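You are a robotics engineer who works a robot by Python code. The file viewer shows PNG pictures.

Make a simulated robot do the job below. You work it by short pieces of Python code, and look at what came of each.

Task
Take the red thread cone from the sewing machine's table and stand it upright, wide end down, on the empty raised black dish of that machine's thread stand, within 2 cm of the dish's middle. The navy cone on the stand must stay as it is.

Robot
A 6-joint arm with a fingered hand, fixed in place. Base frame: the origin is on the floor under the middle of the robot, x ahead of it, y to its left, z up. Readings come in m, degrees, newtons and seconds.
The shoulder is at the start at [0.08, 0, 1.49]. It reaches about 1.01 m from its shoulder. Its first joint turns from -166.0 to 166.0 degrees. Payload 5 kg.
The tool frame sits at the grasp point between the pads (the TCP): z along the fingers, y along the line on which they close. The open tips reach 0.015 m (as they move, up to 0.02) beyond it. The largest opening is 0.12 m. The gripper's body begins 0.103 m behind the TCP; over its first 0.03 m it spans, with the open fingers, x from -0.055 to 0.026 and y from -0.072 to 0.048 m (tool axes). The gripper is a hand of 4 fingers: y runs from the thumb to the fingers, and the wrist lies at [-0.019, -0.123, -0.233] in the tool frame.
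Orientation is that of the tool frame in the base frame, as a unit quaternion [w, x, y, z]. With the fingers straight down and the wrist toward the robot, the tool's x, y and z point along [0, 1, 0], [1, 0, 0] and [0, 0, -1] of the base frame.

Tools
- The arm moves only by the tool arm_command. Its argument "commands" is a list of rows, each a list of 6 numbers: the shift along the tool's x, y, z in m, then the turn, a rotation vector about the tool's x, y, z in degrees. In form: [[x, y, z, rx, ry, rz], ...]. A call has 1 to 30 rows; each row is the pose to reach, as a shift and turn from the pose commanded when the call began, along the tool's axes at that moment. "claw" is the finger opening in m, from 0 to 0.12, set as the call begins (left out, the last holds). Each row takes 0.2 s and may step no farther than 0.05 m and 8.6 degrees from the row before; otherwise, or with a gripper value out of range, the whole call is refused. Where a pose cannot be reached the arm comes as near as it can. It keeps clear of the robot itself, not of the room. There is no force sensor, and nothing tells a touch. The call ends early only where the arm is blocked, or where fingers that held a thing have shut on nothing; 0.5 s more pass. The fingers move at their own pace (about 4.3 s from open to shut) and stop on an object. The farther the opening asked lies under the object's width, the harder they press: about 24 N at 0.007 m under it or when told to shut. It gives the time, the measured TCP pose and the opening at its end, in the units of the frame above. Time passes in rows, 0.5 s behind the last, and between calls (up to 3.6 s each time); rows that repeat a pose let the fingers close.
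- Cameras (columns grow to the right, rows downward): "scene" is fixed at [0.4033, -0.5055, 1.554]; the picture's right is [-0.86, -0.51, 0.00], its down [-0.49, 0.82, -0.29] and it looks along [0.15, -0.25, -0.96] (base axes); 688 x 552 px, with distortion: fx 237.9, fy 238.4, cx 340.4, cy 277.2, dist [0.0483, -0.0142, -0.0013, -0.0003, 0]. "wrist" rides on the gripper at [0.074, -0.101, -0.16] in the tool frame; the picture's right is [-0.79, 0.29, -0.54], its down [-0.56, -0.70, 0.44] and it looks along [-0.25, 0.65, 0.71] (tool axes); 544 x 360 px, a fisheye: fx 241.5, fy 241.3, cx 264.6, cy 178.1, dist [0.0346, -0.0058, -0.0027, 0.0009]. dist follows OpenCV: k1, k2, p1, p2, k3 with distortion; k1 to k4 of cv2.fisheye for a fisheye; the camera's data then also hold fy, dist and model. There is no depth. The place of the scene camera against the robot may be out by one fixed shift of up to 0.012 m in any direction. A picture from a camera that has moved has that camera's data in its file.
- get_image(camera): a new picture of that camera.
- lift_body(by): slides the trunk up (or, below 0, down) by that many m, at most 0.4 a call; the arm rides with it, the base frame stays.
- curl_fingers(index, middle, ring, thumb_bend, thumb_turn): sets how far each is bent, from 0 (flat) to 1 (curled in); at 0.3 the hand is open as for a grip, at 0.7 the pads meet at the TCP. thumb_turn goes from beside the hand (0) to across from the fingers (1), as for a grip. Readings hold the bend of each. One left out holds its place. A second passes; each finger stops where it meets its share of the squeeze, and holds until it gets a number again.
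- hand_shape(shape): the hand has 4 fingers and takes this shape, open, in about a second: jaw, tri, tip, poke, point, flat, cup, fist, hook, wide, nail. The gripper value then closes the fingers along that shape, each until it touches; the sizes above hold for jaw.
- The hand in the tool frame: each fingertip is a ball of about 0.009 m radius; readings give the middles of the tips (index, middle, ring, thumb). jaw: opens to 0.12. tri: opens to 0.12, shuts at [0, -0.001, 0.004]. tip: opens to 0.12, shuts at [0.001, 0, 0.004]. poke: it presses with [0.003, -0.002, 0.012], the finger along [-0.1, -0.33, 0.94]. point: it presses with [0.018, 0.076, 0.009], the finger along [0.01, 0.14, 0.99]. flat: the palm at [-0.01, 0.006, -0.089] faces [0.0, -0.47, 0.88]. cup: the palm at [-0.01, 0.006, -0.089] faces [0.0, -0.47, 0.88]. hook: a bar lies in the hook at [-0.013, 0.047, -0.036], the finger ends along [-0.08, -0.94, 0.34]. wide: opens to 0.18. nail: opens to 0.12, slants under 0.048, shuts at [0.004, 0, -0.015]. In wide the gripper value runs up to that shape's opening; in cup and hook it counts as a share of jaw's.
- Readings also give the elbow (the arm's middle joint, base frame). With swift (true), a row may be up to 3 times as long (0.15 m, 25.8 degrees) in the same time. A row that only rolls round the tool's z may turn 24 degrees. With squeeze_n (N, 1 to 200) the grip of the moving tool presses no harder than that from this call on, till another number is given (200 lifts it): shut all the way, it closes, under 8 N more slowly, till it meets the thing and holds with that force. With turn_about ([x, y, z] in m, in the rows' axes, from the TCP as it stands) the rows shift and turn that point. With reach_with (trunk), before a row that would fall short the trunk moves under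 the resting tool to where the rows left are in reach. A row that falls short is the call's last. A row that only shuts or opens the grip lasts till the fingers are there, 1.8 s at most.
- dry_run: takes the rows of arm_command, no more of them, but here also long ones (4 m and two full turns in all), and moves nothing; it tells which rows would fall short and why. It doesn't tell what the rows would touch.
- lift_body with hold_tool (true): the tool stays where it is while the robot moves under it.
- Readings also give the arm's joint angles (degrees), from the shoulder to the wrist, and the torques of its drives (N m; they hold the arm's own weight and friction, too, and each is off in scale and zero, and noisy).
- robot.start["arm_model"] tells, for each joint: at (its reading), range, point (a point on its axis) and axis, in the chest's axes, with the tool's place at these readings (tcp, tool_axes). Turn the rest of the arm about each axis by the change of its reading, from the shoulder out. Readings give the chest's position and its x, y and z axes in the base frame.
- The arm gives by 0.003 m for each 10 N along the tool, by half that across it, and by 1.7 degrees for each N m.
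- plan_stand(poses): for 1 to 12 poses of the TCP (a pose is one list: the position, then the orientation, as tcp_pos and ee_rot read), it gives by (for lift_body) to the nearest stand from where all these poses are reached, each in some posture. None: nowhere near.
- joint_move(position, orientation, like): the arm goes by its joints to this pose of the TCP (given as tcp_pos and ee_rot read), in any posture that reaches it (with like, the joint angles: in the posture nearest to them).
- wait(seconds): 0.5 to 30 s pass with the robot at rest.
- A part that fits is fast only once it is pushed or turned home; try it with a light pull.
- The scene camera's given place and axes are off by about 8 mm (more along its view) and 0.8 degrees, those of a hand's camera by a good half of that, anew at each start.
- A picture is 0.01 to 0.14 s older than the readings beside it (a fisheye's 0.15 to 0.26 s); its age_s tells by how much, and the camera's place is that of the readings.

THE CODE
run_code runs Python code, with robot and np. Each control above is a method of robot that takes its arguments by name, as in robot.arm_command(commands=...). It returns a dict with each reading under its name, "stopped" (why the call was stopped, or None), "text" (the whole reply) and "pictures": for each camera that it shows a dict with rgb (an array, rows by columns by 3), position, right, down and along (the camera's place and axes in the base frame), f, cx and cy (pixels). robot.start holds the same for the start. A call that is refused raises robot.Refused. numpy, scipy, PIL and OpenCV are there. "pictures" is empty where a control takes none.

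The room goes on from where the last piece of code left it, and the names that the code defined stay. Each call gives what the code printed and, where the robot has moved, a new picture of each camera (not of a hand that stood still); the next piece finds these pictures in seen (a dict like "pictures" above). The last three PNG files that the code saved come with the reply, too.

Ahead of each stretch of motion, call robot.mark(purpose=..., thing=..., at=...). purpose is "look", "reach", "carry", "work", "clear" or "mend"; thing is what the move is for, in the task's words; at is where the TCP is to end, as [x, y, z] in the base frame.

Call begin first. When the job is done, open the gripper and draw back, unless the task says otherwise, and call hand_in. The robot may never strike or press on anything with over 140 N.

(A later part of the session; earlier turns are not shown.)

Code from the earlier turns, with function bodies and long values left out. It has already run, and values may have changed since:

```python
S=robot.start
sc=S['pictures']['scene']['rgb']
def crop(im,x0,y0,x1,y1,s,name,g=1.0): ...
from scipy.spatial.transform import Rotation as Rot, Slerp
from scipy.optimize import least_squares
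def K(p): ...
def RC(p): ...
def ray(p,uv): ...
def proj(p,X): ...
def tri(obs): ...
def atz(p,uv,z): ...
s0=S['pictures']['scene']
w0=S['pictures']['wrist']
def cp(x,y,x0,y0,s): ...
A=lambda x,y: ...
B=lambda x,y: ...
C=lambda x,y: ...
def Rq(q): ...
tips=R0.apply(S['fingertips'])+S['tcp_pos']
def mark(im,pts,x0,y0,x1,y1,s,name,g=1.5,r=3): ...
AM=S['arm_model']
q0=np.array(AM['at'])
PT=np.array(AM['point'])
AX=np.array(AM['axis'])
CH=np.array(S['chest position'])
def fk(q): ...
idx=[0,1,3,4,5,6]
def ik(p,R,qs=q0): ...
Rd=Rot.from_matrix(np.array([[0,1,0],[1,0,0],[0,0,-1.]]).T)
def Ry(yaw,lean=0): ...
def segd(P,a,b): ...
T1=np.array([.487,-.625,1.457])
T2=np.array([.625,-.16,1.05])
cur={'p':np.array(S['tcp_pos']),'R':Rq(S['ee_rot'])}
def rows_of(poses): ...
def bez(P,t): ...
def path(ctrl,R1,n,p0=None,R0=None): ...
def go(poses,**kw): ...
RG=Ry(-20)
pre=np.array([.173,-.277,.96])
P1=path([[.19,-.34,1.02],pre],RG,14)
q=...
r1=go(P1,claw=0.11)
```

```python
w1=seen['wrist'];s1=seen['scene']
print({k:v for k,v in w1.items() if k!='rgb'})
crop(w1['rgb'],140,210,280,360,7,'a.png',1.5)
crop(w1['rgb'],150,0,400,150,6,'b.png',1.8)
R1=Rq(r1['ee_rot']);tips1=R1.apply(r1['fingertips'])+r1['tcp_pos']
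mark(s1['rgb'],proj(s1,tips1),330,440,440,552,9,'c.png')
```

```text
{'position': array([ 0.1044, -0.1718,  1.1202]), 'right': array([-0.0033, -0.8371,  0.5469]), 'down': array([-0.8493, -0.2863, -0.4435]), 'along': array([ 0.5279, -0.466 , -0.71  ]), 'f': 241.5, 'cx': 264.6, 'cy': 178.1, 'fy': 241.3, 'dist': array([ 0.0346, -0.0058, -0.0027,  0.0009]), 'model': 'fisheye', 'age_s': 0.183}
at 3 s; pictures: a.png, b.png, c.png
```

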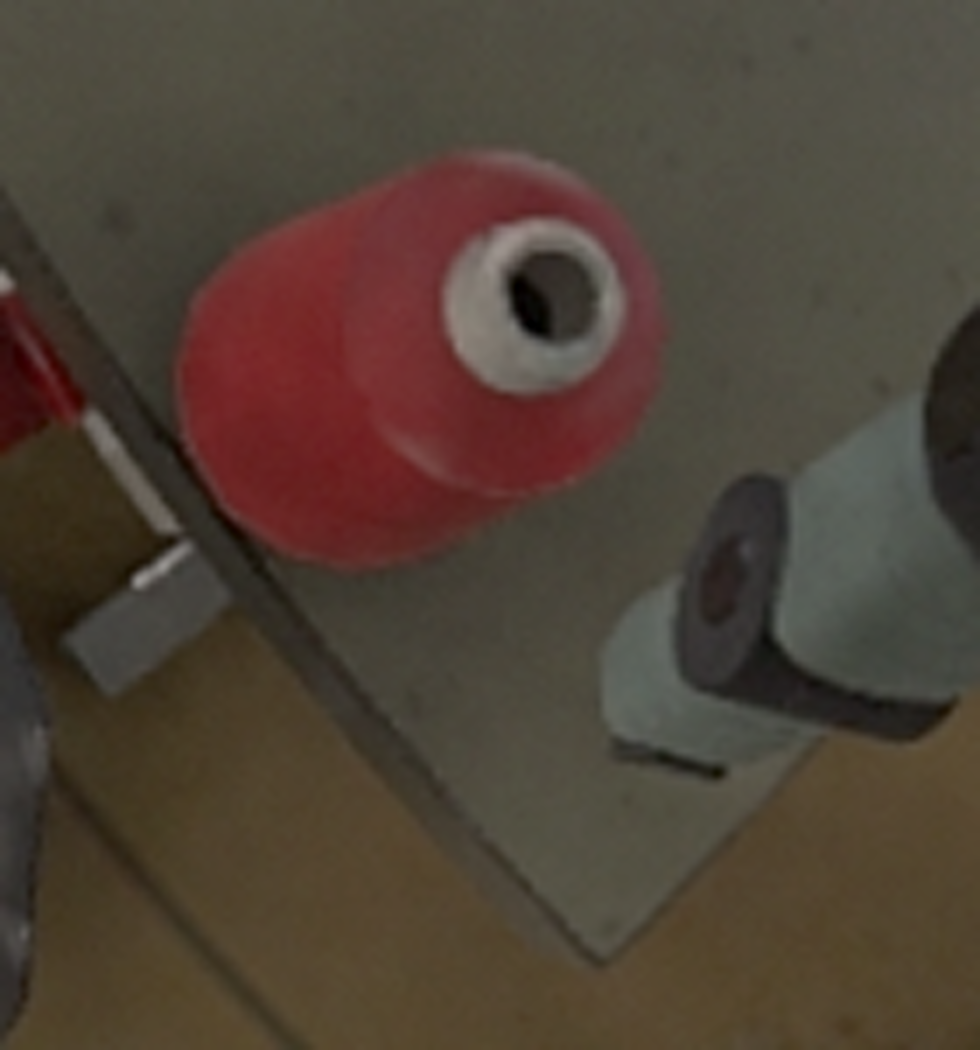

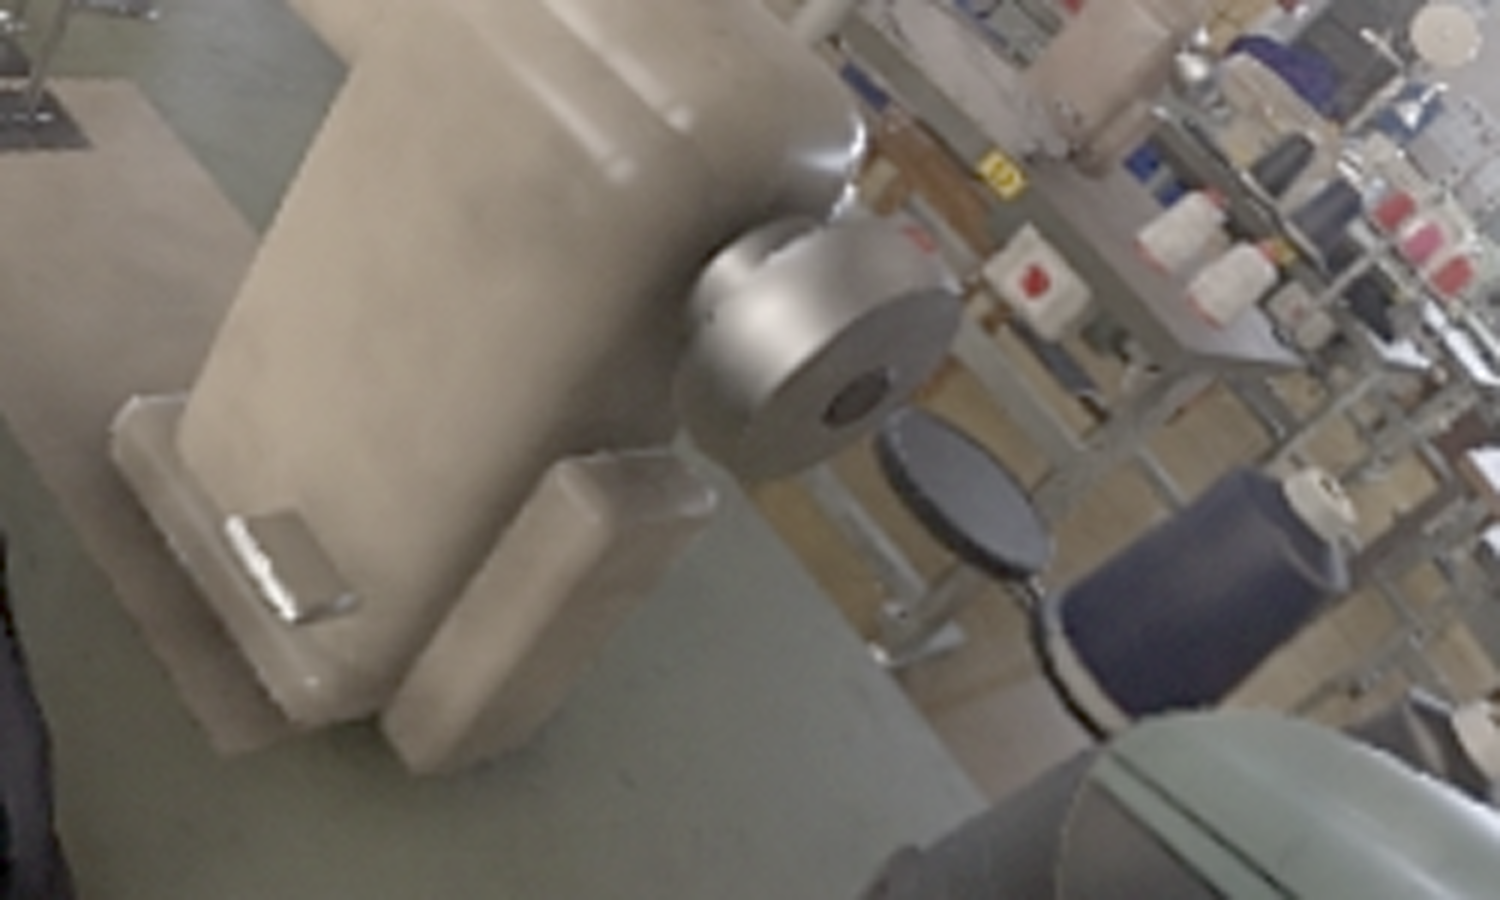

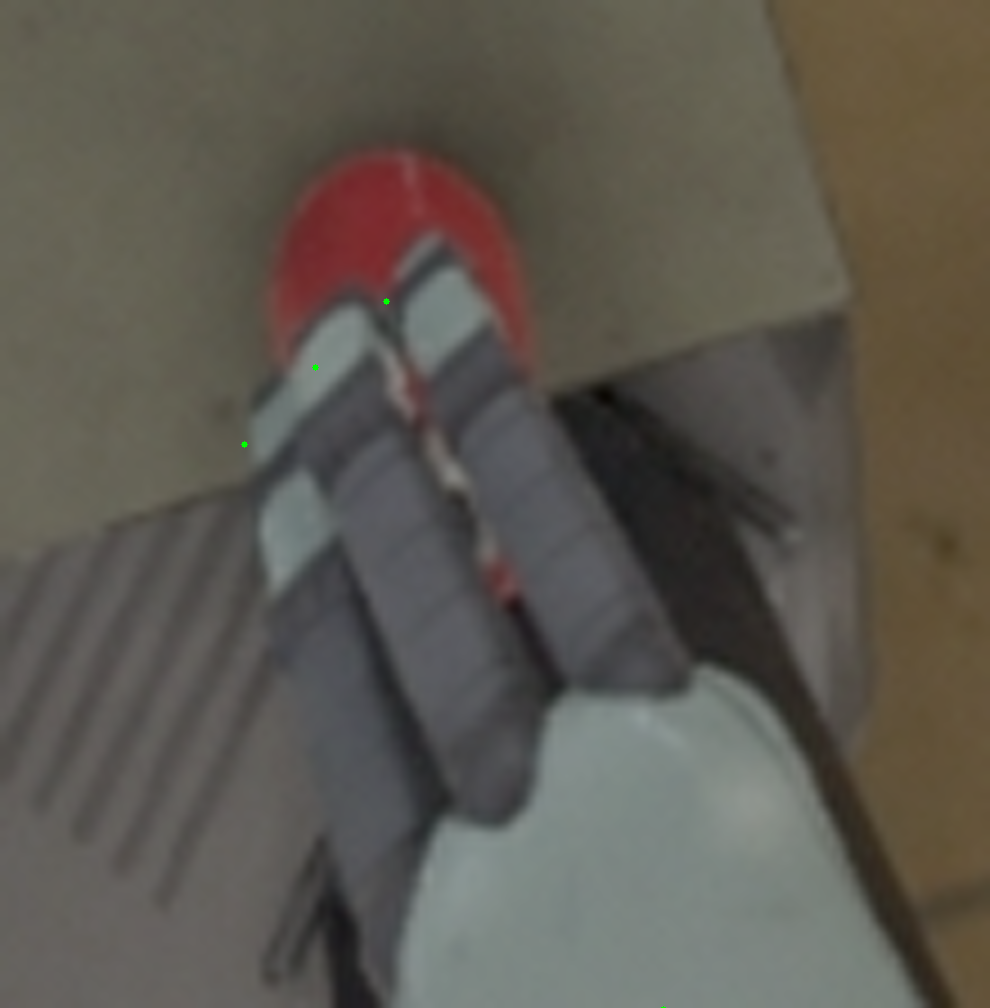

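```python
D=lambda x,y:cp(x,y,140,210,7);E=lambda x,y:cp(x,y,150,0,6);F2=lambda x,y:cp(x,y,0,0,2);W3=lambda x,y:cp(x,y,0,0,3)
G=lambda x,y:cp(x,y,200,130,5);H=lambda x,y:cp(x,y,400,230,7);I9=lambda x,y:cp(x,y,330,440,9)
views={'s':s0,'w0':w0,'w1':w1}
OBS={
'navy':{'s':A(494,386),'w0':C(825,343),'w1':E(1333,490)},
'black':{'s':A(806,346),'w0':C(858,519)},
'far corner':{'s':A(968,165),'w0':C(902,908)},
'near corner':{'s':B(848,385),'w1':D(600,965)},
'dish':{'s':A(288,443),'w1':E(968,490)},
'yellow':{'s':(201,438.8),'w0':C(440,13)},
'mark':{'s':cp(1037,437,60,330,5),'w0':C(423,166),'w1':E(919,238)},
'hub':{'w0':C(408,264),'w1':E(856,398)},
'red':{'s':B(450,617),'w1':D(553,296)},
'plate':{'s':cp(1078,180,60,330,5),'w0':C(521,455)},
'plate2':{'w0':C(257,461),'w1':E(220,757)},
'plate3':{'s':cp(369,371,60,330,5),'w1':E(133,82)},
'12':{'s':F2(224,222),'w0':W3(954,208),'w1':E(1001,174)},
'knob':{'s':F2(305,239),'w0':W3(962,264),'w1':E(1035,282)},
}
KN=[('w0',tips[0],G(388,219),1.0),('w0',tips[1],G(472,279),1.0),('w0',tips[2],G(561,323),1.0),('w0',tips[3],G(182,917),1.5),
    ('s',tips[0],H(128,432),1.5),('s',tips[3],H(650,685),2.0),('s',tips1[2],I9(432,268),2.0)]
def corr(p,x):
    q=dict(p);R=RC(p);U,_,Vt=np.linalg.svd(R);R=U@Vt;R2=R@Rot.from_rotvec(x[3:6]).as_matrix()
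    q['position']=p['position']+R@x[:3];q['right'],q['down'],q['along']=R2.T;return q
def BA(verbose=True):
    names=list(OBS);X0=np.array([tri([(views[v],uv) for v,uv in OBS[n].items()])[0] for n in names])
    wv=[v for v in views if v!='s']
    def cams(x):
        c={'s':corr(views['s'],x[:6])}
        for i,v in enumerate(wv): c[v]=corr(views[v],x[6:12]+x[12+6*i:18+6*i])
        return c
    n0=12+6*len(wv)
    def f(x):
        c=cams(x);X=x[n0:].reshape(-1,3);r=[x[:3]/.009,x[3:6]/np.radians(.6),x[6:9]/.003,x[9:12]/np.radians(.35)]
        for i in range(len(wv)): r+= [x[12+6*i:15+6*i]/.0007,x[15+6*i:18+6*i]/np.radians(.1)]
        for n,P in zip(names,X):
            for v,uv in OBS[n].items(): r.append((proj(c[v],P)-uv)/.5)
        for v,P,uv,s in KN: r.append((proj(c[v],P)-uv)/s)
        zs=np.array([X[names.index(n)][2] for n in('far corner','near corner','plate','plate2','plate3')]);r.append((zs-zs.mean())/.0015)
        return np.concatenate(r)
    r=least_squares(f,np.r_[np.zeros(n0),X0.ravel()],loss='soft_l1',x_scale=.01)
    c=cams(r.x);X=dict(zip(names,r.x[n0:].reshape(-1,3)))
    if verbose:
        print('scene',r.x[:3].round(4),np.degrees(r.x[3:6]).round(2),'wrist',r.x[6:9].round(4),np.degrees(r.x[9:12]).round(2),r.cost)
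        for n in names: print(n,X[n].round(4),{v:(proj(c[v],X[n])-uv).round(1).tolist() for v,uv in OBS[n].items()})
        for v,P,uv,s in KN: print(v,(proj(c[v],P)-uv).round(1))
    return c,X,r.x
c,X,xx=BA()
def circ(cn,r,n=40): t=np.linspace(0,2*np.pi,n,endpoint=False);return np.array(cn)+r*np.c_[np.cos(t),np.sin(t),0*t]
def fitc(cam_pts,xy,z0,r0):
    def f(x): return np.array([np.linalg.norm(atz(cm,uv,x[0])[:2]-xy)-x[1] for cm,uv in cam_pts])
    r=least_squares(f,[z0,r0]);return r.x.round(4),r.fun.round(4)
print('shoulder',fitc([(c['w1'],D(*u)) for u in[(490,149),(600,193),(667,330),(610,450),(500,495),(400,445),(342,325)]],X['red'][:2],.88,.027))
print('base',fitc([(c['w1'],D(*u)) for u in[(225,262),(190,310),(177,385),(195,465),(250,535),(345,571)]]+[(c['s'],B(*u)) for u in[(390,238),(310,270),(480,275)]]+[(c['w0'],C(58,800)),(c['w0'],C(30,865))],X['red'][:2],.79,.037))
```

```text
scene [-0.01    0.0041  0.0065] [-0.57 -0.08  0.11] wrist [-0.0014 -0.005  -0.0014] [-0.17 -0.27 -0.27] 8.547064606242326
navy [ 0.5235 -0.5101  1.0112] {'s': [0.1, 0.0], 'w0': [0.1, -0.1], 'w1': [-0.1, 0.1]}
black [ 0.4445 -0.5721  1.0114] {'s': [0.0, -0.0], 'w0': [-0.0, -0.0]}
far corner [ 0.4385 -0.722   0.7628] {'s': [-0.4, -0.1], 'w0': [-0.1, 0.3]}
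near corner [ 0.0512 -0.3343  0.7616] {'s': [-0.2, 0.2], 'w1': [0.2, 0.0]}
dish [ 0.6056 -0.4538  0.8904] {'s': [-0.1, 0.0], 'w1': [0.1, 0.1]}
yellow [ 0.5504 -0.2268  1.0291] {'s': [0.0, 0.2], 'w0': [0.3, 0.2]}
mark [ 0.4687 -0.3105  1.0107] {'s': [0.1, -0.3], 'w0': [-0.2, -0.2], 'w1': [-0.1, -0.0]}
hub [ 0.4558 -0.3223  0.9665] {'w0': [-0.0, 0.1], 'w1': [0.0, -0.1]}
red [ 0.1713 -0.2657  0.8829] {'s': [-0.1, 0.0], 'w1': [0.0, 0.0]}
plate [ 0.5562 -0.3477  0.7625] {'s': [-0.0, -0.2], 'w0': [-0.2, 0.0]}
plate2 [ 0.4319 -0.2193  0.7618] {'w0': [-0.2, -0.1], 'w1': [0.1, -0.0]}
plate3 [ 0.8477 -0.0592  0.7631] {'s': [0.1, -0.3], 'w1': [-0.5, -0.0]}
12 [ 1.7252 -0.8275  0.7432] {'s': [-0.1, 0.2], 'w0': [0.6, 0.0], 'w1': [-0.1, 0.1]}
knob [ 1.6353 -0.9096  0.6862] {'s': [-0.0, 0.1], 'w0': [0.1, 0.2], 'w1': [0.0, -0.2]}
w0 [-0.5  0. ]
w0 [ 0.  -0.6]
w0 [0.  0.4]
w0 [ 0.3 -1.2]
s [0.7 0.5]
s [ 2. -0.]
s [0.6 0.1]
shoulder (array([0.8641, 0.0286]), array([ 0.0001,  0.    ,  0.0004, -0.001 ,  0.0007,  0.0001, -0.0002]))
base (array([0.771 , 0.0376]), array([-0.0002, -0.0003, -0.0011, -0.0009, -0.0002,  0.0002, -0.0003,
       -0.0003,  0.0022,  0.001 ,  0.    ]))
at 3 s; pictures: none, as the robot has not moved
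```

```python
grasp=np.array([.1715,-.2629,.838])
robot.mark(purpose="reach",thing="red thread cone",at=grasp.tolist())
r2=go(path([[grasp[0],grasp[1],.93],[grasp[0],grasp[1],.90],grasp],RG,7),claw=0.09)
w2=r2['pictures']['wrist'] if r2['pictures'] else robot.get_image(camera='wrist')['pictures']['wrist']
cw2=corr(w2,xx[6:12])
red=X['red']
mark(w2['rgb'],proj(cw2,np.vstack([red,circ([red[0],red[1],.8641],.0286),circ([red[0],red[1],.771],.0376)])),150,120,400,360,4,'a.png',r=2)
```

```text
time_s: 5.2
tcp_pos: [0.1723, -0.2625, 0.8386]
ee_rot: [0.002, 0.82, 0.572, 0.0]
width: 0.0886
shape: jaw
bend: [0.4, 0.4, 0.4, 0.4, 0.99]
fingertips: [[0.0077, 0.0533, 0.0055], [-0.0142, 0.0541, 0.0055], [-0.0363, 0.0556, -0.0005], [-0.0003, -0.0552, 0.0038]]
joint angles: [97.3, -19.7, 0.0, 112.3, 36.3, -84.3, -78.3]
joint torques: [0.74, 2.49, 0.34, 10.55, 1.21, 0.52, 0.29]
elbow: [0.0933, 0.1008, 1.0919]
joints allow a turn about the tool's z of: [50.0, -50.0]
trunk travel left (down, up): [-0.769, 0.071]
chest position: [-0.0002, 0.0011, 1.4886]
chest axes: [[1.0, 0.0, 0.0], [0.0, 1.0, 0.0001], [0.0, -0.0001, 1.0]]
at 5 s; pictures: scene, wrist, a.png
```

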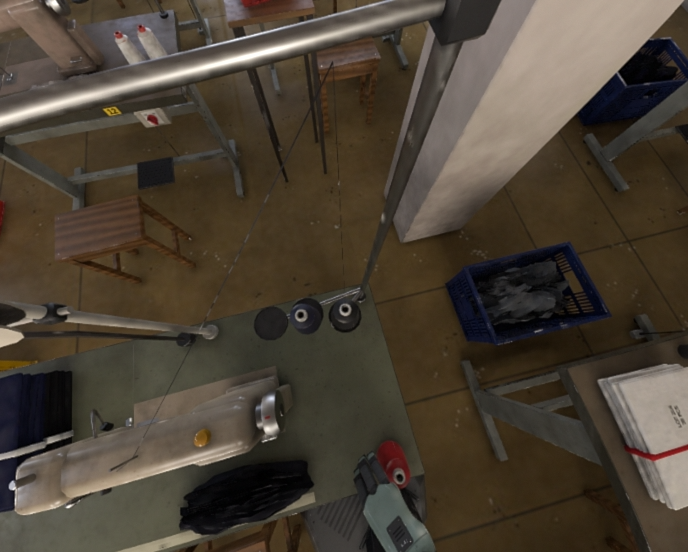

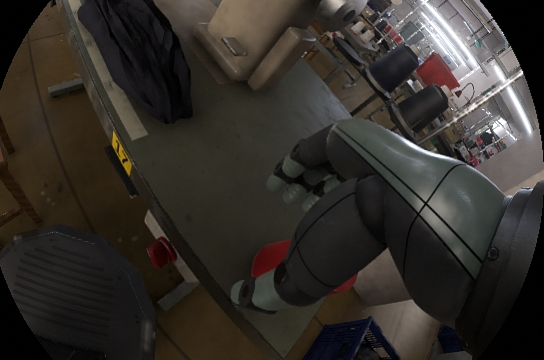

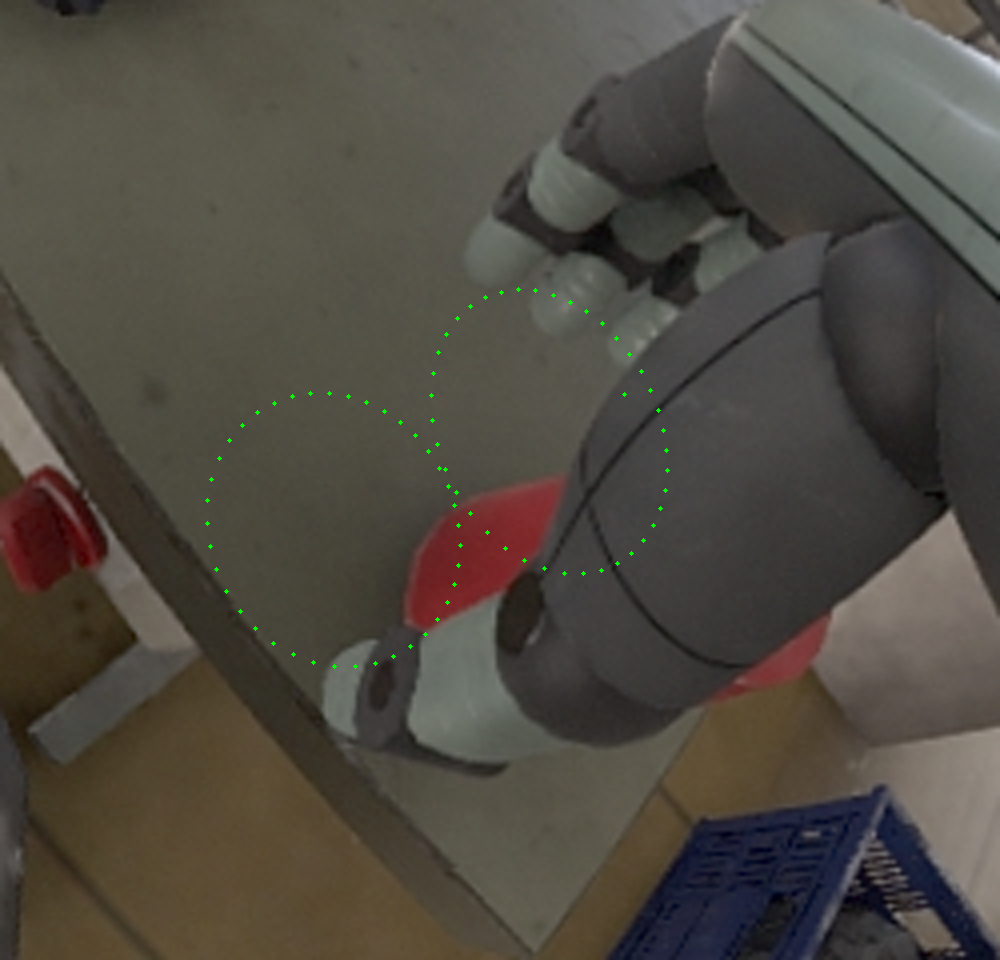

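```python
print(r2['stopped'],list(r2['pictures']))
s2=seen['scene'];w2b=seen['wrist']
g=robot.get_image(camera='scene');s2b=g['pictures']['scene'];print(g['text'][:200])
crop(s2b['rgb'],330,420,440,530,9,'a.png',1.5)
if 'scene' in r2['pictures']: crop(r2['pictures']['scene']['rgb'],330,420,440,530,9,'b.png',1.5)
crop(w2b['rgb'],0,0,544,360,3,'c.png',1.6)
```

```text
None []
taken
at 5 s; pictures: a.png, c.png
```

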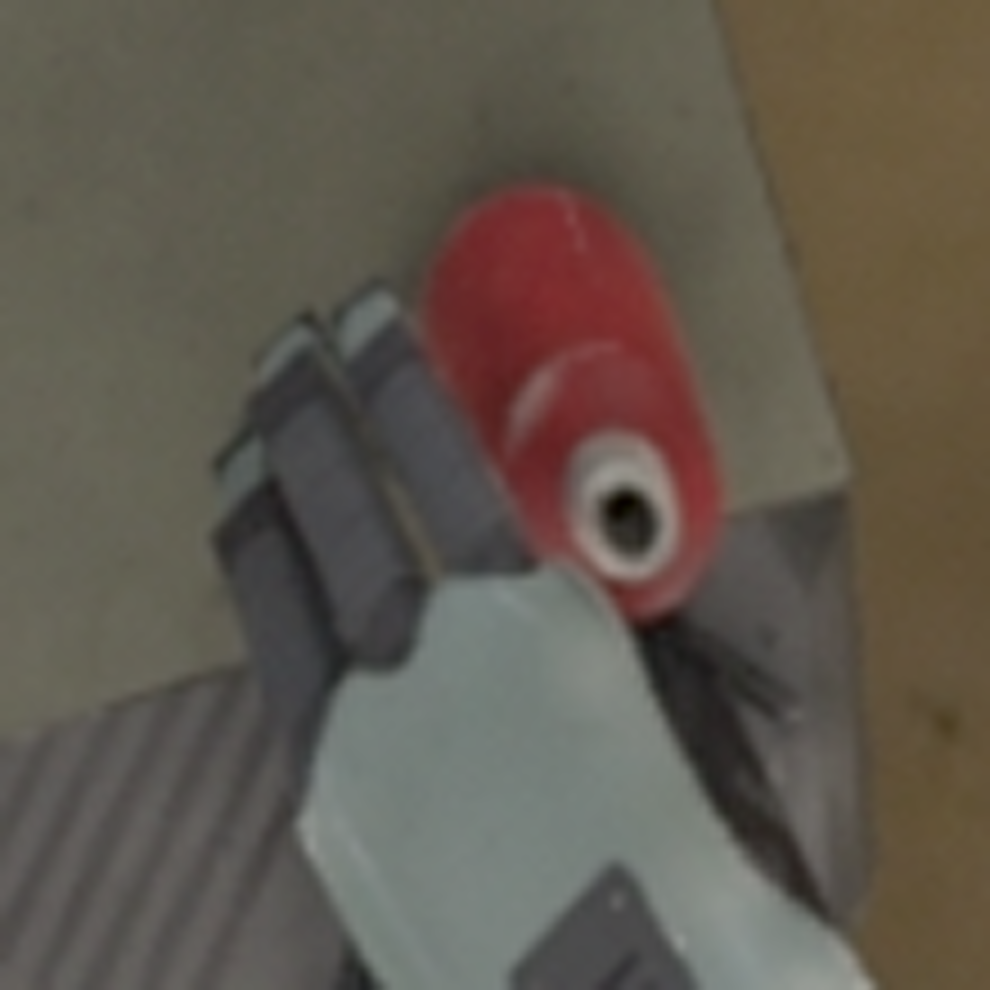

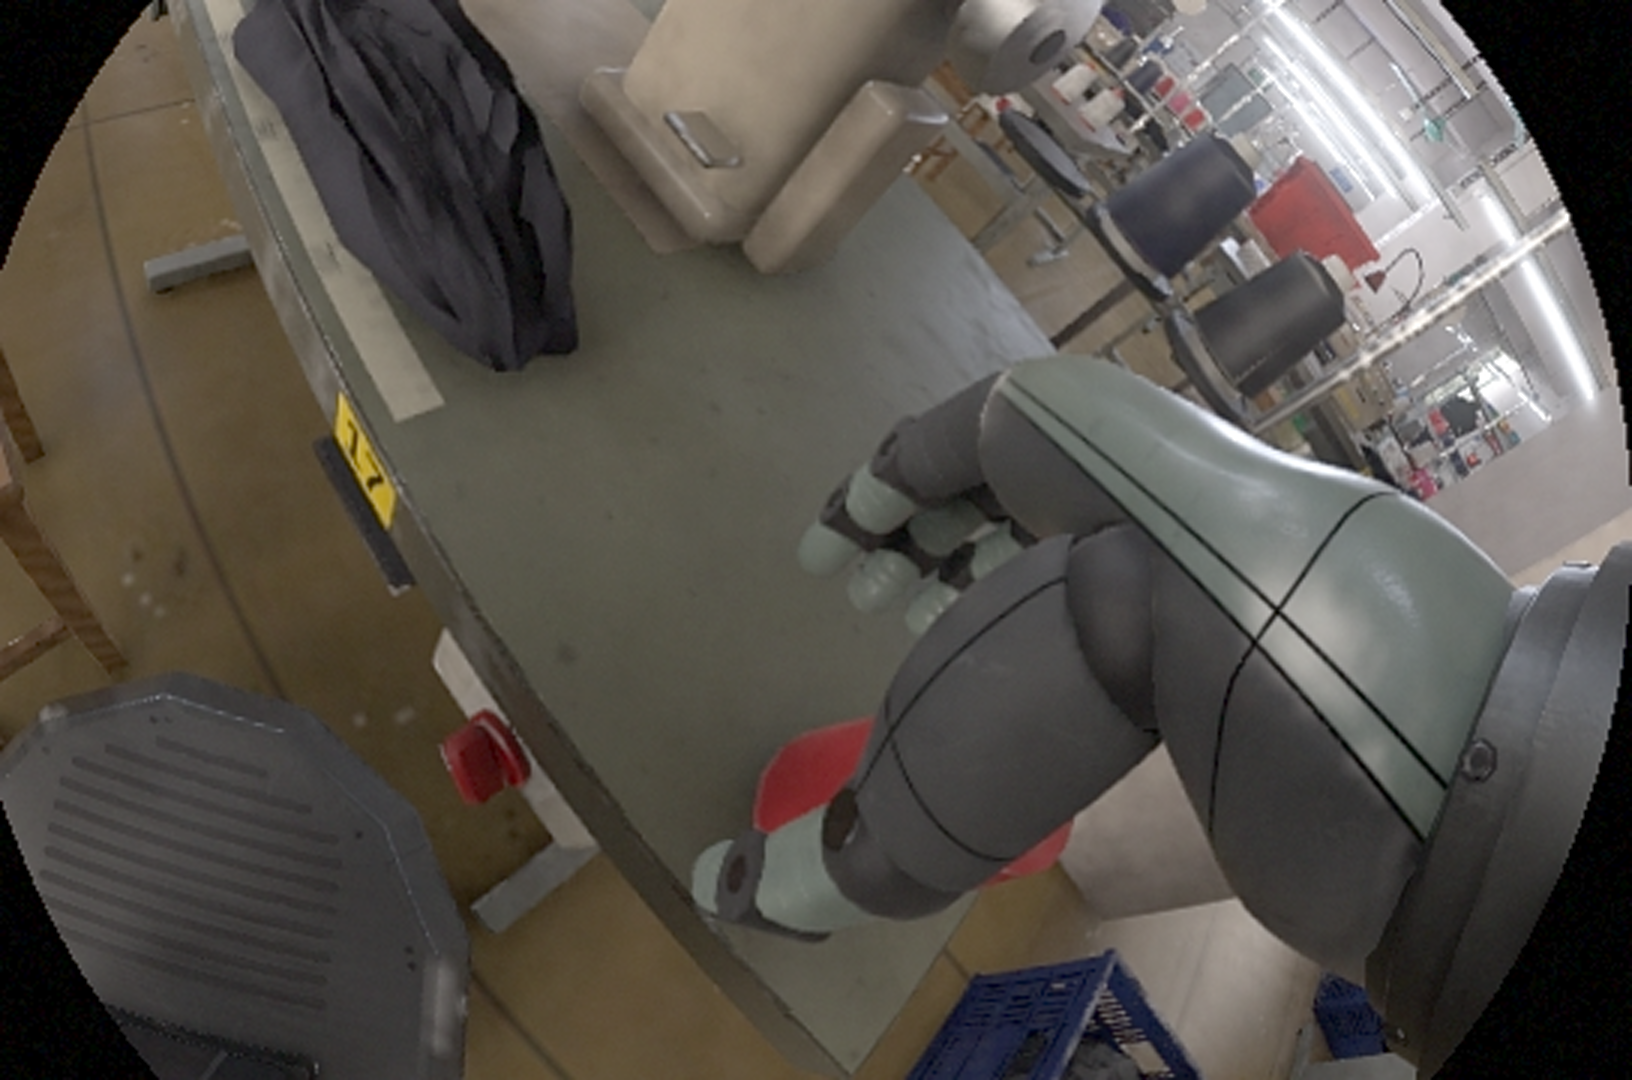

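```python
J=lambda x,y:cp(x,y,330,420,9)
red2=atz(c['s'],J(628,519),red[2]);print(red2,red2-red)
print('tool',RG.inv().apply(red2-np.array(r2['tcp_pos'])))
def conepts(t,dz=0): return np.vstack([[t[0],t[1],red[2]+dz],circ([t[0],t[1],.8641+dz],.0286),circ([t[0],t[1],.771+dz],.0376)])
mark(s2b['rgb'],proj(c['s'],conepts(red2)),330,420,440,530,9,'a.png',r=2)
mark(w2b['rgb'],proj(corr(w2b,xx[6:12]),conepts(red2)),150,120,400,360,4,'b.png',r=2)
```

```text
[ 0.15036603 -0.32287469  0.88287356] [-0.0209683 -0.0572224  0.       ]
tool [-6.42355151e-02  3.81712492e-05 -4.42735569e-02]
at 5 s; pictures: a.png, b.png
```

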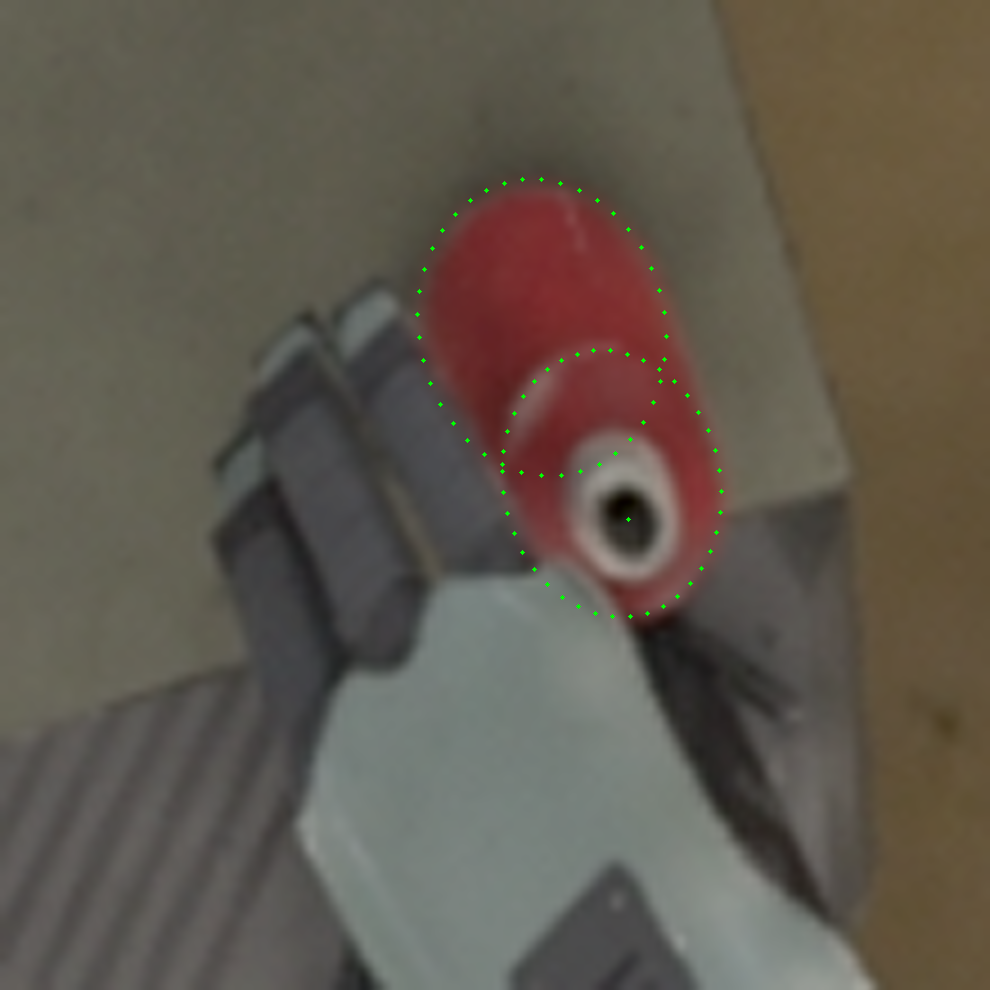

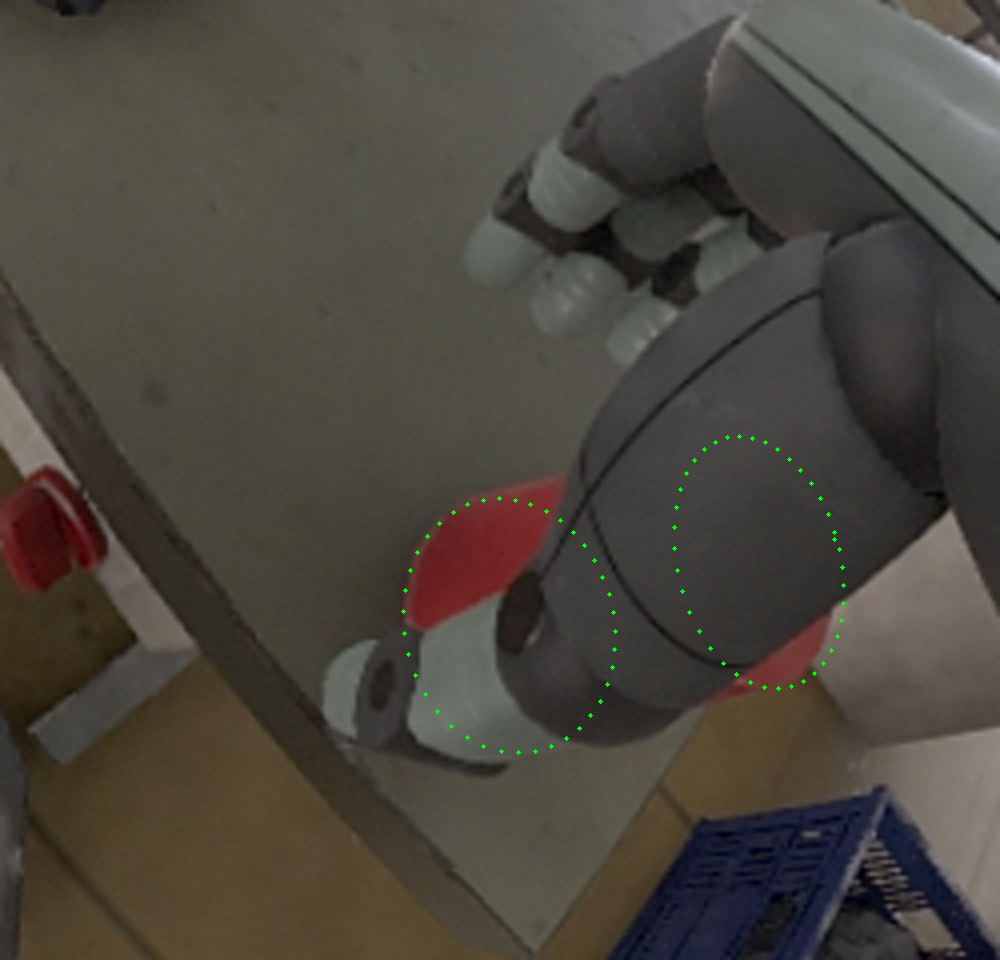

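```python
grasp=np.r_[red2[:2],.838]+RG.apply([.003,0,0])-[.0006,.0002,0]
robot.mark(purpose="mend",thing="red thread cone",at=grasp.round(4).tolist())
r3=go(path([grasp],RG,5))
w3=robot.get_image(camera='wrist')['pictures']['wrist']
mark(w3['rgb'],proj(corr(w3,xx[6:12]),conepts(red2)),150,120,400,360,4,'a.png',r=2)
```

```text
time_s: 6.5
tcp_pos: [0.1507, -0.3207, 0.838]
ee_rot: [0.002, 0.82, 0.572, 0.0]
width: 0.0886
shape: jaw
bend: [0.4, 0.4, 0.4, 0.4, 0.99]
fingertips: [[0.0077, 0.0533, 0.0055], [-0.0142, 0.0541, 0.0055], [-0.0363, 0.0556, -0.0005], [-0.0003, -0.0552, 0.0038]]
joint angles: [99.9, -11.2, 0.0, 105.6, 36.5, -87.4, -79.3]
joint torques: [0.94, 4.98, -0.19, 11.48, 1.11, 0.63, 0.35]
elbow: [0.0855, 0.0393, 1.0818]
joints allow a turn about the tool's z of: [160.0, -50.0]
trunk travel left (down, up): [-0.769, 0.071]
chest position: [-0.0002, 0.0012, 1.4885]
chest axes: [[1.0, 0.0, 0.0], [0.0, 1.0, 0.0001], [0.0, -0.0001, 1.0]]
at 7 s; pictures: scene, wrist, a.png
```

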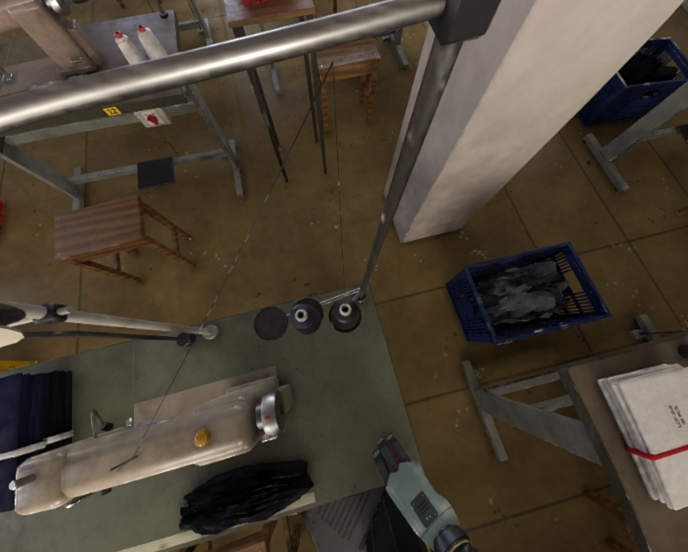

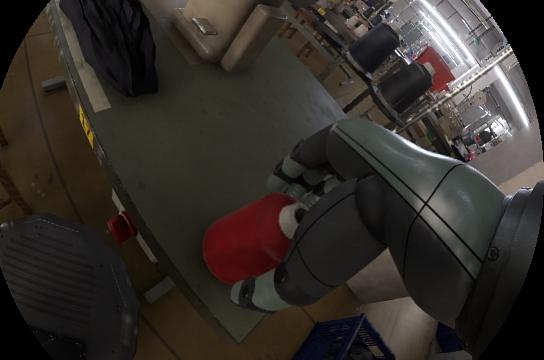

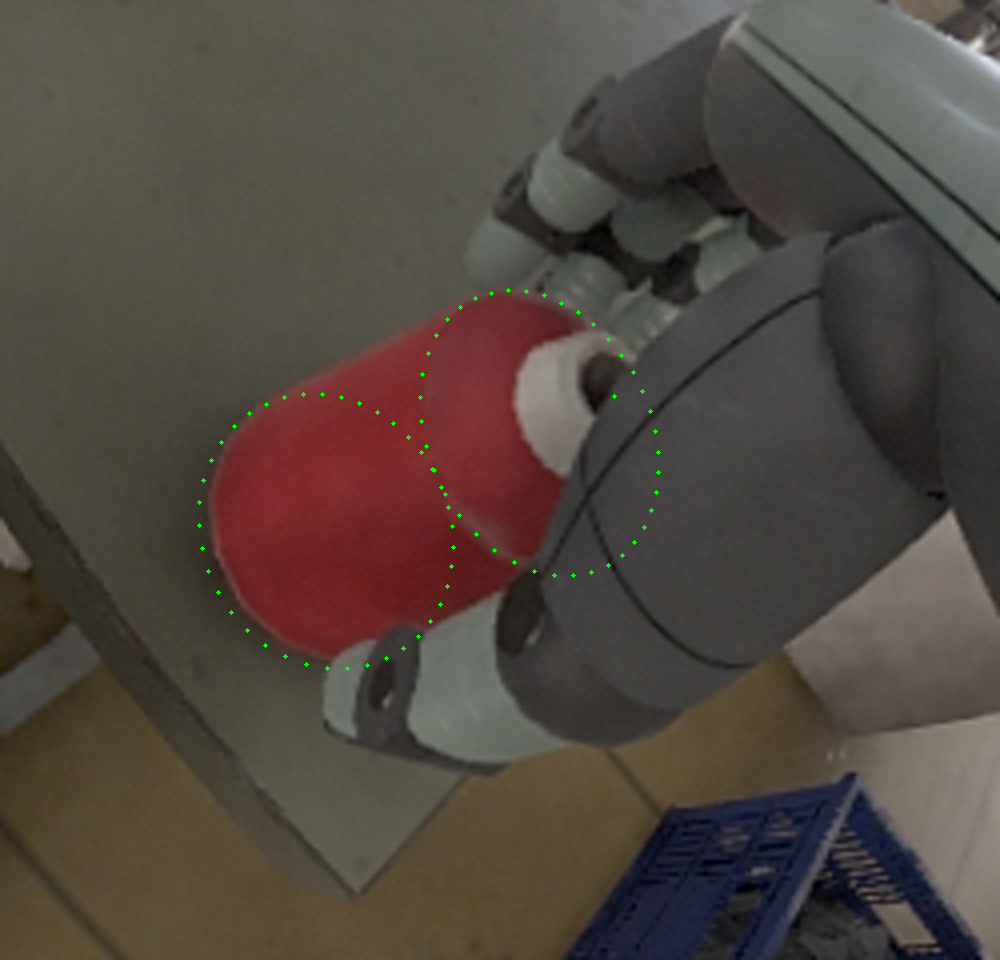

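```python
robot.mark(purpose="reach",thing="red thread cone",at=grasp.round(4).tolist())
r4=go([(grasp,RG)],claw=0.05,squeeze_n=18)
w4=robot.get_image(camera='wrist')['pictures']['wrist']
mark(w4['rgb'],proj(corr(w4,xx[6:12]),conepts(red2)),150,120,400,360,4,'a.png',r=2)
```

```text
time_s: 8.2
tcp_pos: [0.1508, -0.3203, 0.8383]
ee_rot: [0.002, 0.82, 0.572, 0.0]
width: 0.0509
shape: jaw
bend: [0.52, 0.53, 0.57, 0.53, 1.0]
fingertips: [[0.0082, 0.0357, 0.0042], [-0.0145, 0.0349, 0.0056], [-0.0352, 0.0289, 0.0004], [-0.0004, -0.036, 0.0038]]
joint angles: [99.9, -11.2, 0.0, 105.7, 36.6, -87.4, -79.3]
joint torques: [3.13, 4.1, 0.71, 10.77, 0.98, 0.42, 0.15]
elbow: [0.0888, 0.0416, 1.0825]
joints allow a turn about the tool's z of: [160.0, -50.0]
trunk travel left (down, up): [-0.769, 0.071]
chest position: [-0.0001, 0.0011, 1.4886]
chest axes: [[1.0, 0.0, -0.0001], [0.0, 1.0, 0.0001], [0.0001, -0.0001, 1.0]]
at 8 s; pictures: scene, wrist, a.png
```

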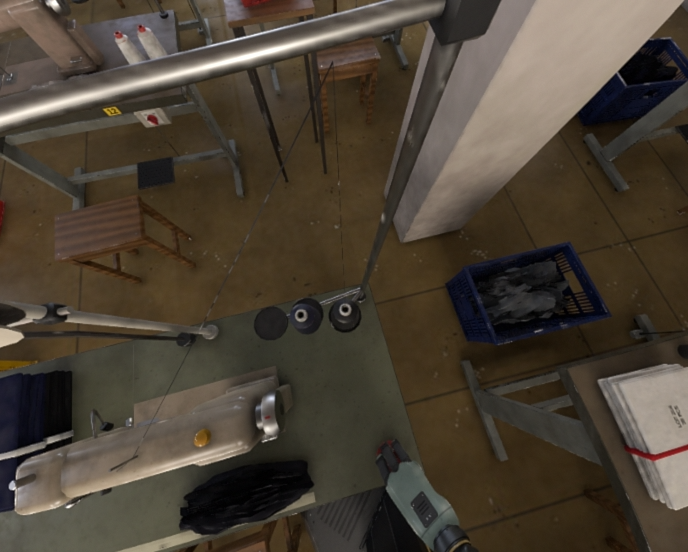

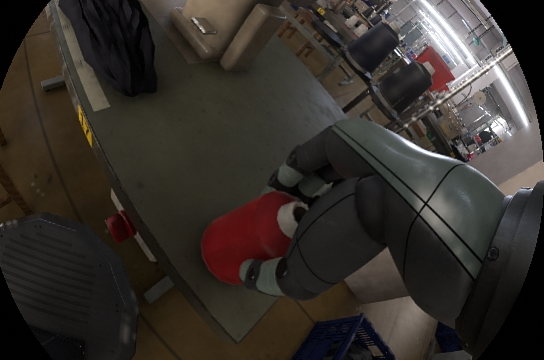

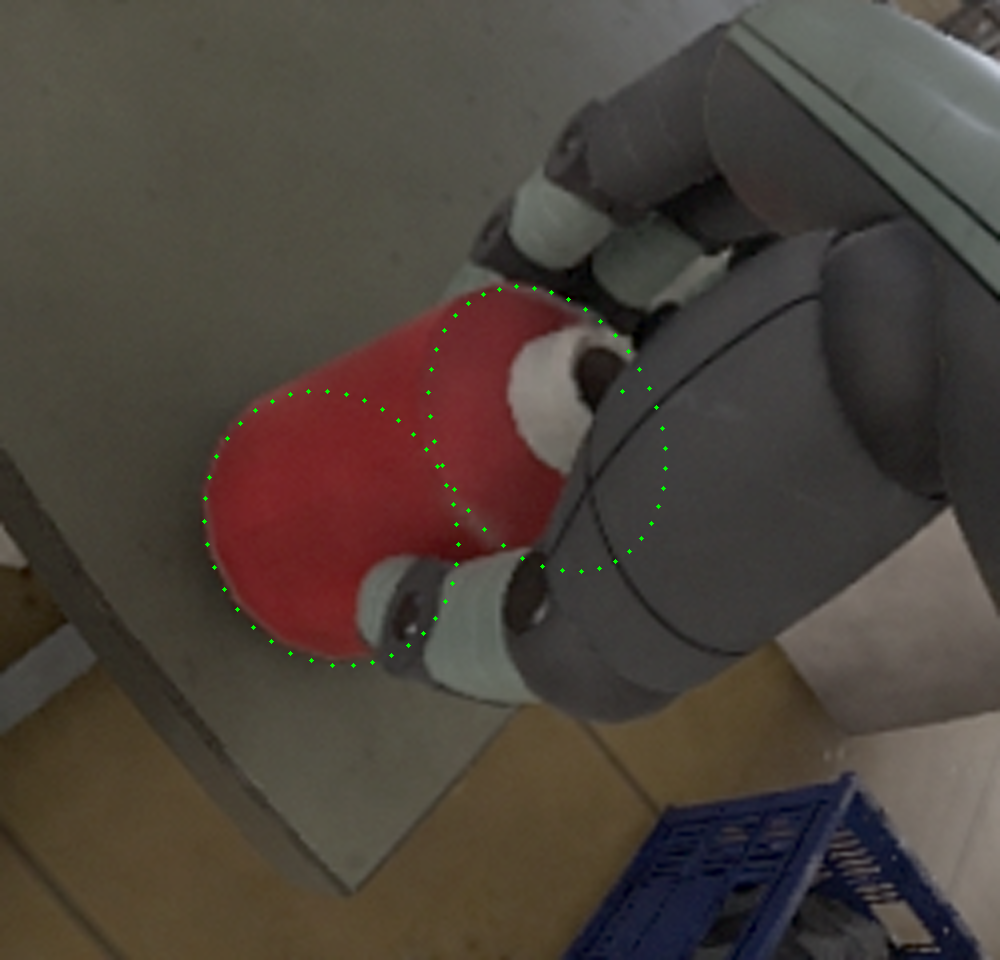

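```python
cs=c['s'];dish=X['dish'];navy=X['navy'];blk=X['black'];hub=X['hub']
u=np.array([.707,.707,0]);v=np.array([.707,-.707,0]);Z=np.array([0,0,1.])
def above(cam,uv,P):
    d=ray(cam,uv);t=np.dot(P[:2]-cam['position'][:2],d[:2])/np.dot(d[:2],d[:2]);return cam['position']+t*d
pf=atz(cs,A(915,260),.77);ptop=above(cs,(455,20),pf);print('pole',pf,ptop)
pinb=atz(cs,cp(250,702,60,330,5),1.022);T2=above(cs,cp(368,640,60,330,5),pinb);T1=atz(cs,(332,62),ptop[2]-.014);print(T1,T2)
def conecloud(xy,zb): return np.vstack([circ([xy[0],xy[1],zb+h],r,24) for h,r in[(0,.0376),(.009,.0376),(.03,.0356),(.055,.033),(.08,.031),(.102,.0286),(.121,.012)]])
th=np.linspace(0,2*np.pi,30)
wheel=np.vstack([hub+u*a+r*(np.outer(np.cos(th),v)+np.outer(np.sin(th),Z)) for a,r in[(0,.02),(0,.045),(.015,.045),(.03,.045)]]+[hub+u*a+v*b+Z*h for a in np.arange(.05,.3,.02) for b in(-.06,-.03,0,.03,.06) for h in np.arange(-.2,.061,.02)]+[hub+u*a+v*b+Z*h for a in(-.005,.04) for b in(-.035,0,.035) for h in np.arange(-.2,-.04,.02)])
obs={'navy':conecloud(navy,.89),'black':conecloud(blk,.89),'machine':wheel,'thread':np.vstack([np.linspace(T1,T2,80),np.linspace(T1,blk,50)]),'pole':np.linspace(pf,ptop,60)}
hand=[([.008,.045,.004],.01),([-.014,.045,.005],.01),([-.036,.05,0],.01),([0,-.052,.004],.011),([0,-.06,-.03],.014),([0,-.055,-.07],.02),([.01,.07,-.04],.013),([-.04,.07,-.04],.013),([.01,.04,-.09],.02),([-.04,.03,-.09],.022),([-.015,-.01,-.13],.045),([-.015,-.06,-.17],.045),([-.019,-.123,-.233],.05),([.074,-.101,-.16],.025),([.04,-.11,-.2],.012)]
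HP=np.array([h[0] for h in hand]);HR=np.array([h[1] for h in hand])
from scipy.spatial import cKDTree
trees={k:cKDTree(o) for k,o in obs.items()}
def check(poses,held=True):
    for p,R in poses:
        hp=R.apply(HP)+p;cc=conecloud((p+R.apply([-.002,0,0]))[:2],p[2]-.076)
        print(p.round(3),' '.join('%s h%.3f c%.3f'%(k,(t.query(hp)[0]-HR).min(),t.query(cc)[0].min() if held else 0) for k,t in trees.items()))
RP=Ry(-10)
mid=np.array([.40,-.42,1.04])
hover=np.r_[dish[:2],.985]+RP.apply([.002,0,0])
P2=path([grasp+[0,0,.12],[.25,-.40,1.03],mid],RP,13)
P3=path([[.50,-.425,1.045],[.59,-.42,1.04],hover],RP,10,mid,RP)
check(P2+P3)
print(robot.dry_run(commands=rows_of(P2+P3+[(hover-[0,0,.02],RP)]))['text'])
```

```text
pole [ 0.43593476 -0.66672067  0.77      ] [ 0.44279708 -0.66540682  1.46200007]
[ 0.49369128 -0.62806456  1.44800007] [ 0.66154329 -0.10391322  0.97039201]
[ 0.151 -0.321  0.851] navy h0.294 c0.351 black h0.257 c0.319 machine h0.197 c0.240 thread h0.317 c0.382 pole h0.355 c0.410
[ 0.154 -0.322  0.872] navy h0.291 c0.346 black h0.254 c0.315 machine h0.195 c0.238 thread h0.307 c0.372 pole h0.352 c0.407
[ 0.16  -0.327  0.898] navy h0.285 c0.336 black h0.248 c0.304 machine h0.189 c0.232 thread h0.292 c0.357 pole h0.345 c0.399
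[ 0.172 -0.336  0.926] navy h0.273 c0.318 black h0.236 c0.286 machine h0.178 c0.221 thread h0.271 c0.337 pole h0.331 c0.385
[ 0.192 -0.347  0.954] navy h0.253 c0.294 black h0.215 c0.262 machine h0.164 c0.204 thread h0.246 c0.311 pole h0.310 c0.364
[ 0.217 -0.361  0.978] navy h0.226 c0.266 black h0.190 c0.234 machine h0.150 c0.183 thread h0.217 c0.280 pole h0.285 c0.338
[ 0.246 -0.376  0.998] navy h0.197 c0.234 black h0.163 c0.204 machine h0.136 c0.161 thread h0.187 c0.247 pole h0.257 c0.309
[ 0.278 -0.389  1.014] navy h0.167 c0.201 black h0.139 c0.174 machine h0.123 c0.140 thread h0.159 c0.214 pole h0.231 c0.281
[ 0.31  -0.4    1.025] navy h0.140 c0.169 black h0.120 c0.147 machine h0.111 c0.122 thread h0.133 c0.184 pole h0.210 c0.256
[ 0.341 -0.409  1.032] navy h0.118 c0.138 black h0.102 c0.122 machine h0.103 c0.107 thread h0.114 c0.159 pole h0.195 c0.236
[ 0.367 -0.414  1.037] navy h0.097 c0.113 black h0.090 c0.105 machine h0.091 c0.093 thread h0.102 c0.140 pole h0.186 c0.222
[ 0.387 -0.418  1.039] navy h0.080 c0.095 black h0.085 c0.094 machine h0.084 c0.080 thread h0.097 c0.129 pole h0.183 c0.214
[ 0.4  -0.42  1.04] navy h0.070 c0.084 black h0.083 c0.088 machine h0.080 c0.073 thread h0.096 c0.122 pole h0.180 c0.210
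[ 0.411 -0.421  1.041] navy h0.063 c0.075 black h0.083 c0.085 machine h0.078 c0.065 thread h0.097 c0.119 pole h0.179 c0.208
[ 0.431 -0.421  1.041] navy h0.052 c0.059 black h0.086 c0.082 machine h0.076 c0.052 thread h0.099 c0.115 pole h0.179 c0.206
[ 0.456 -0.422  1.041] navy h0.039 c0.042 black h0.093 c0.080 machine h0.079 c0.040 thread h0.100 c0.114 pole h0.181 c0.205
[ 0.485 -0.423  1.041] navy h0.033 c0.026 black h0.106 c0.084 machine h0.079 c0.034 thread h0.078 c0.118 pole h0.187 c0.208
[ 0.515 -0.424  1.038] navy h0.040 c0.016 black h0.124 c0.093 machine h0.070 c0.040 thread h0.058 c0.128 pole h0.192 c0.214
[ 0.546 -0.427  1.032] navy h0.052 c0.016 black h0.127 c0.106 machine h0.069 c0.057 thread h0.048 c0.138 pole h0.192 c0.223
[ 0.572 -0.432  1.023] navy h0.054 c0.020 black h0.131 c0.118 machine h0.076 c0.074 thread h0.037 c0.143 pole h0.187 c0.231
[ 0.592 -0.439  1.009] navy h0.044 c0.027 black h0.133 c0.125 machine h0.086 c0.088 thread h0.039 c0.157 pole h0.181 c0.236
[ 0.602 -0.446  0.994] navy h0.038 c0.027 black h0.129 c0.127 machine h0.093 c0.100 thread h0.040 c0.170 pole h0.175 c0.236
[ 0.606 -0.452  0.985] navy h0.034 c0.027 black h0.126 c0.126 machine h0.098 c0.106 thread h0.042 c0.171 pole h0.171 c0.234
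every row is in reach
fingertips at the last pose, as now bent (base frame): [[0.642, -0.45, 0.96], [0.638, -0.472, 0.96], [0.629, -0.491, 0.965], [0.571, -0.446, 0.961]]
at 8 s; pictures: scene, wrist
```

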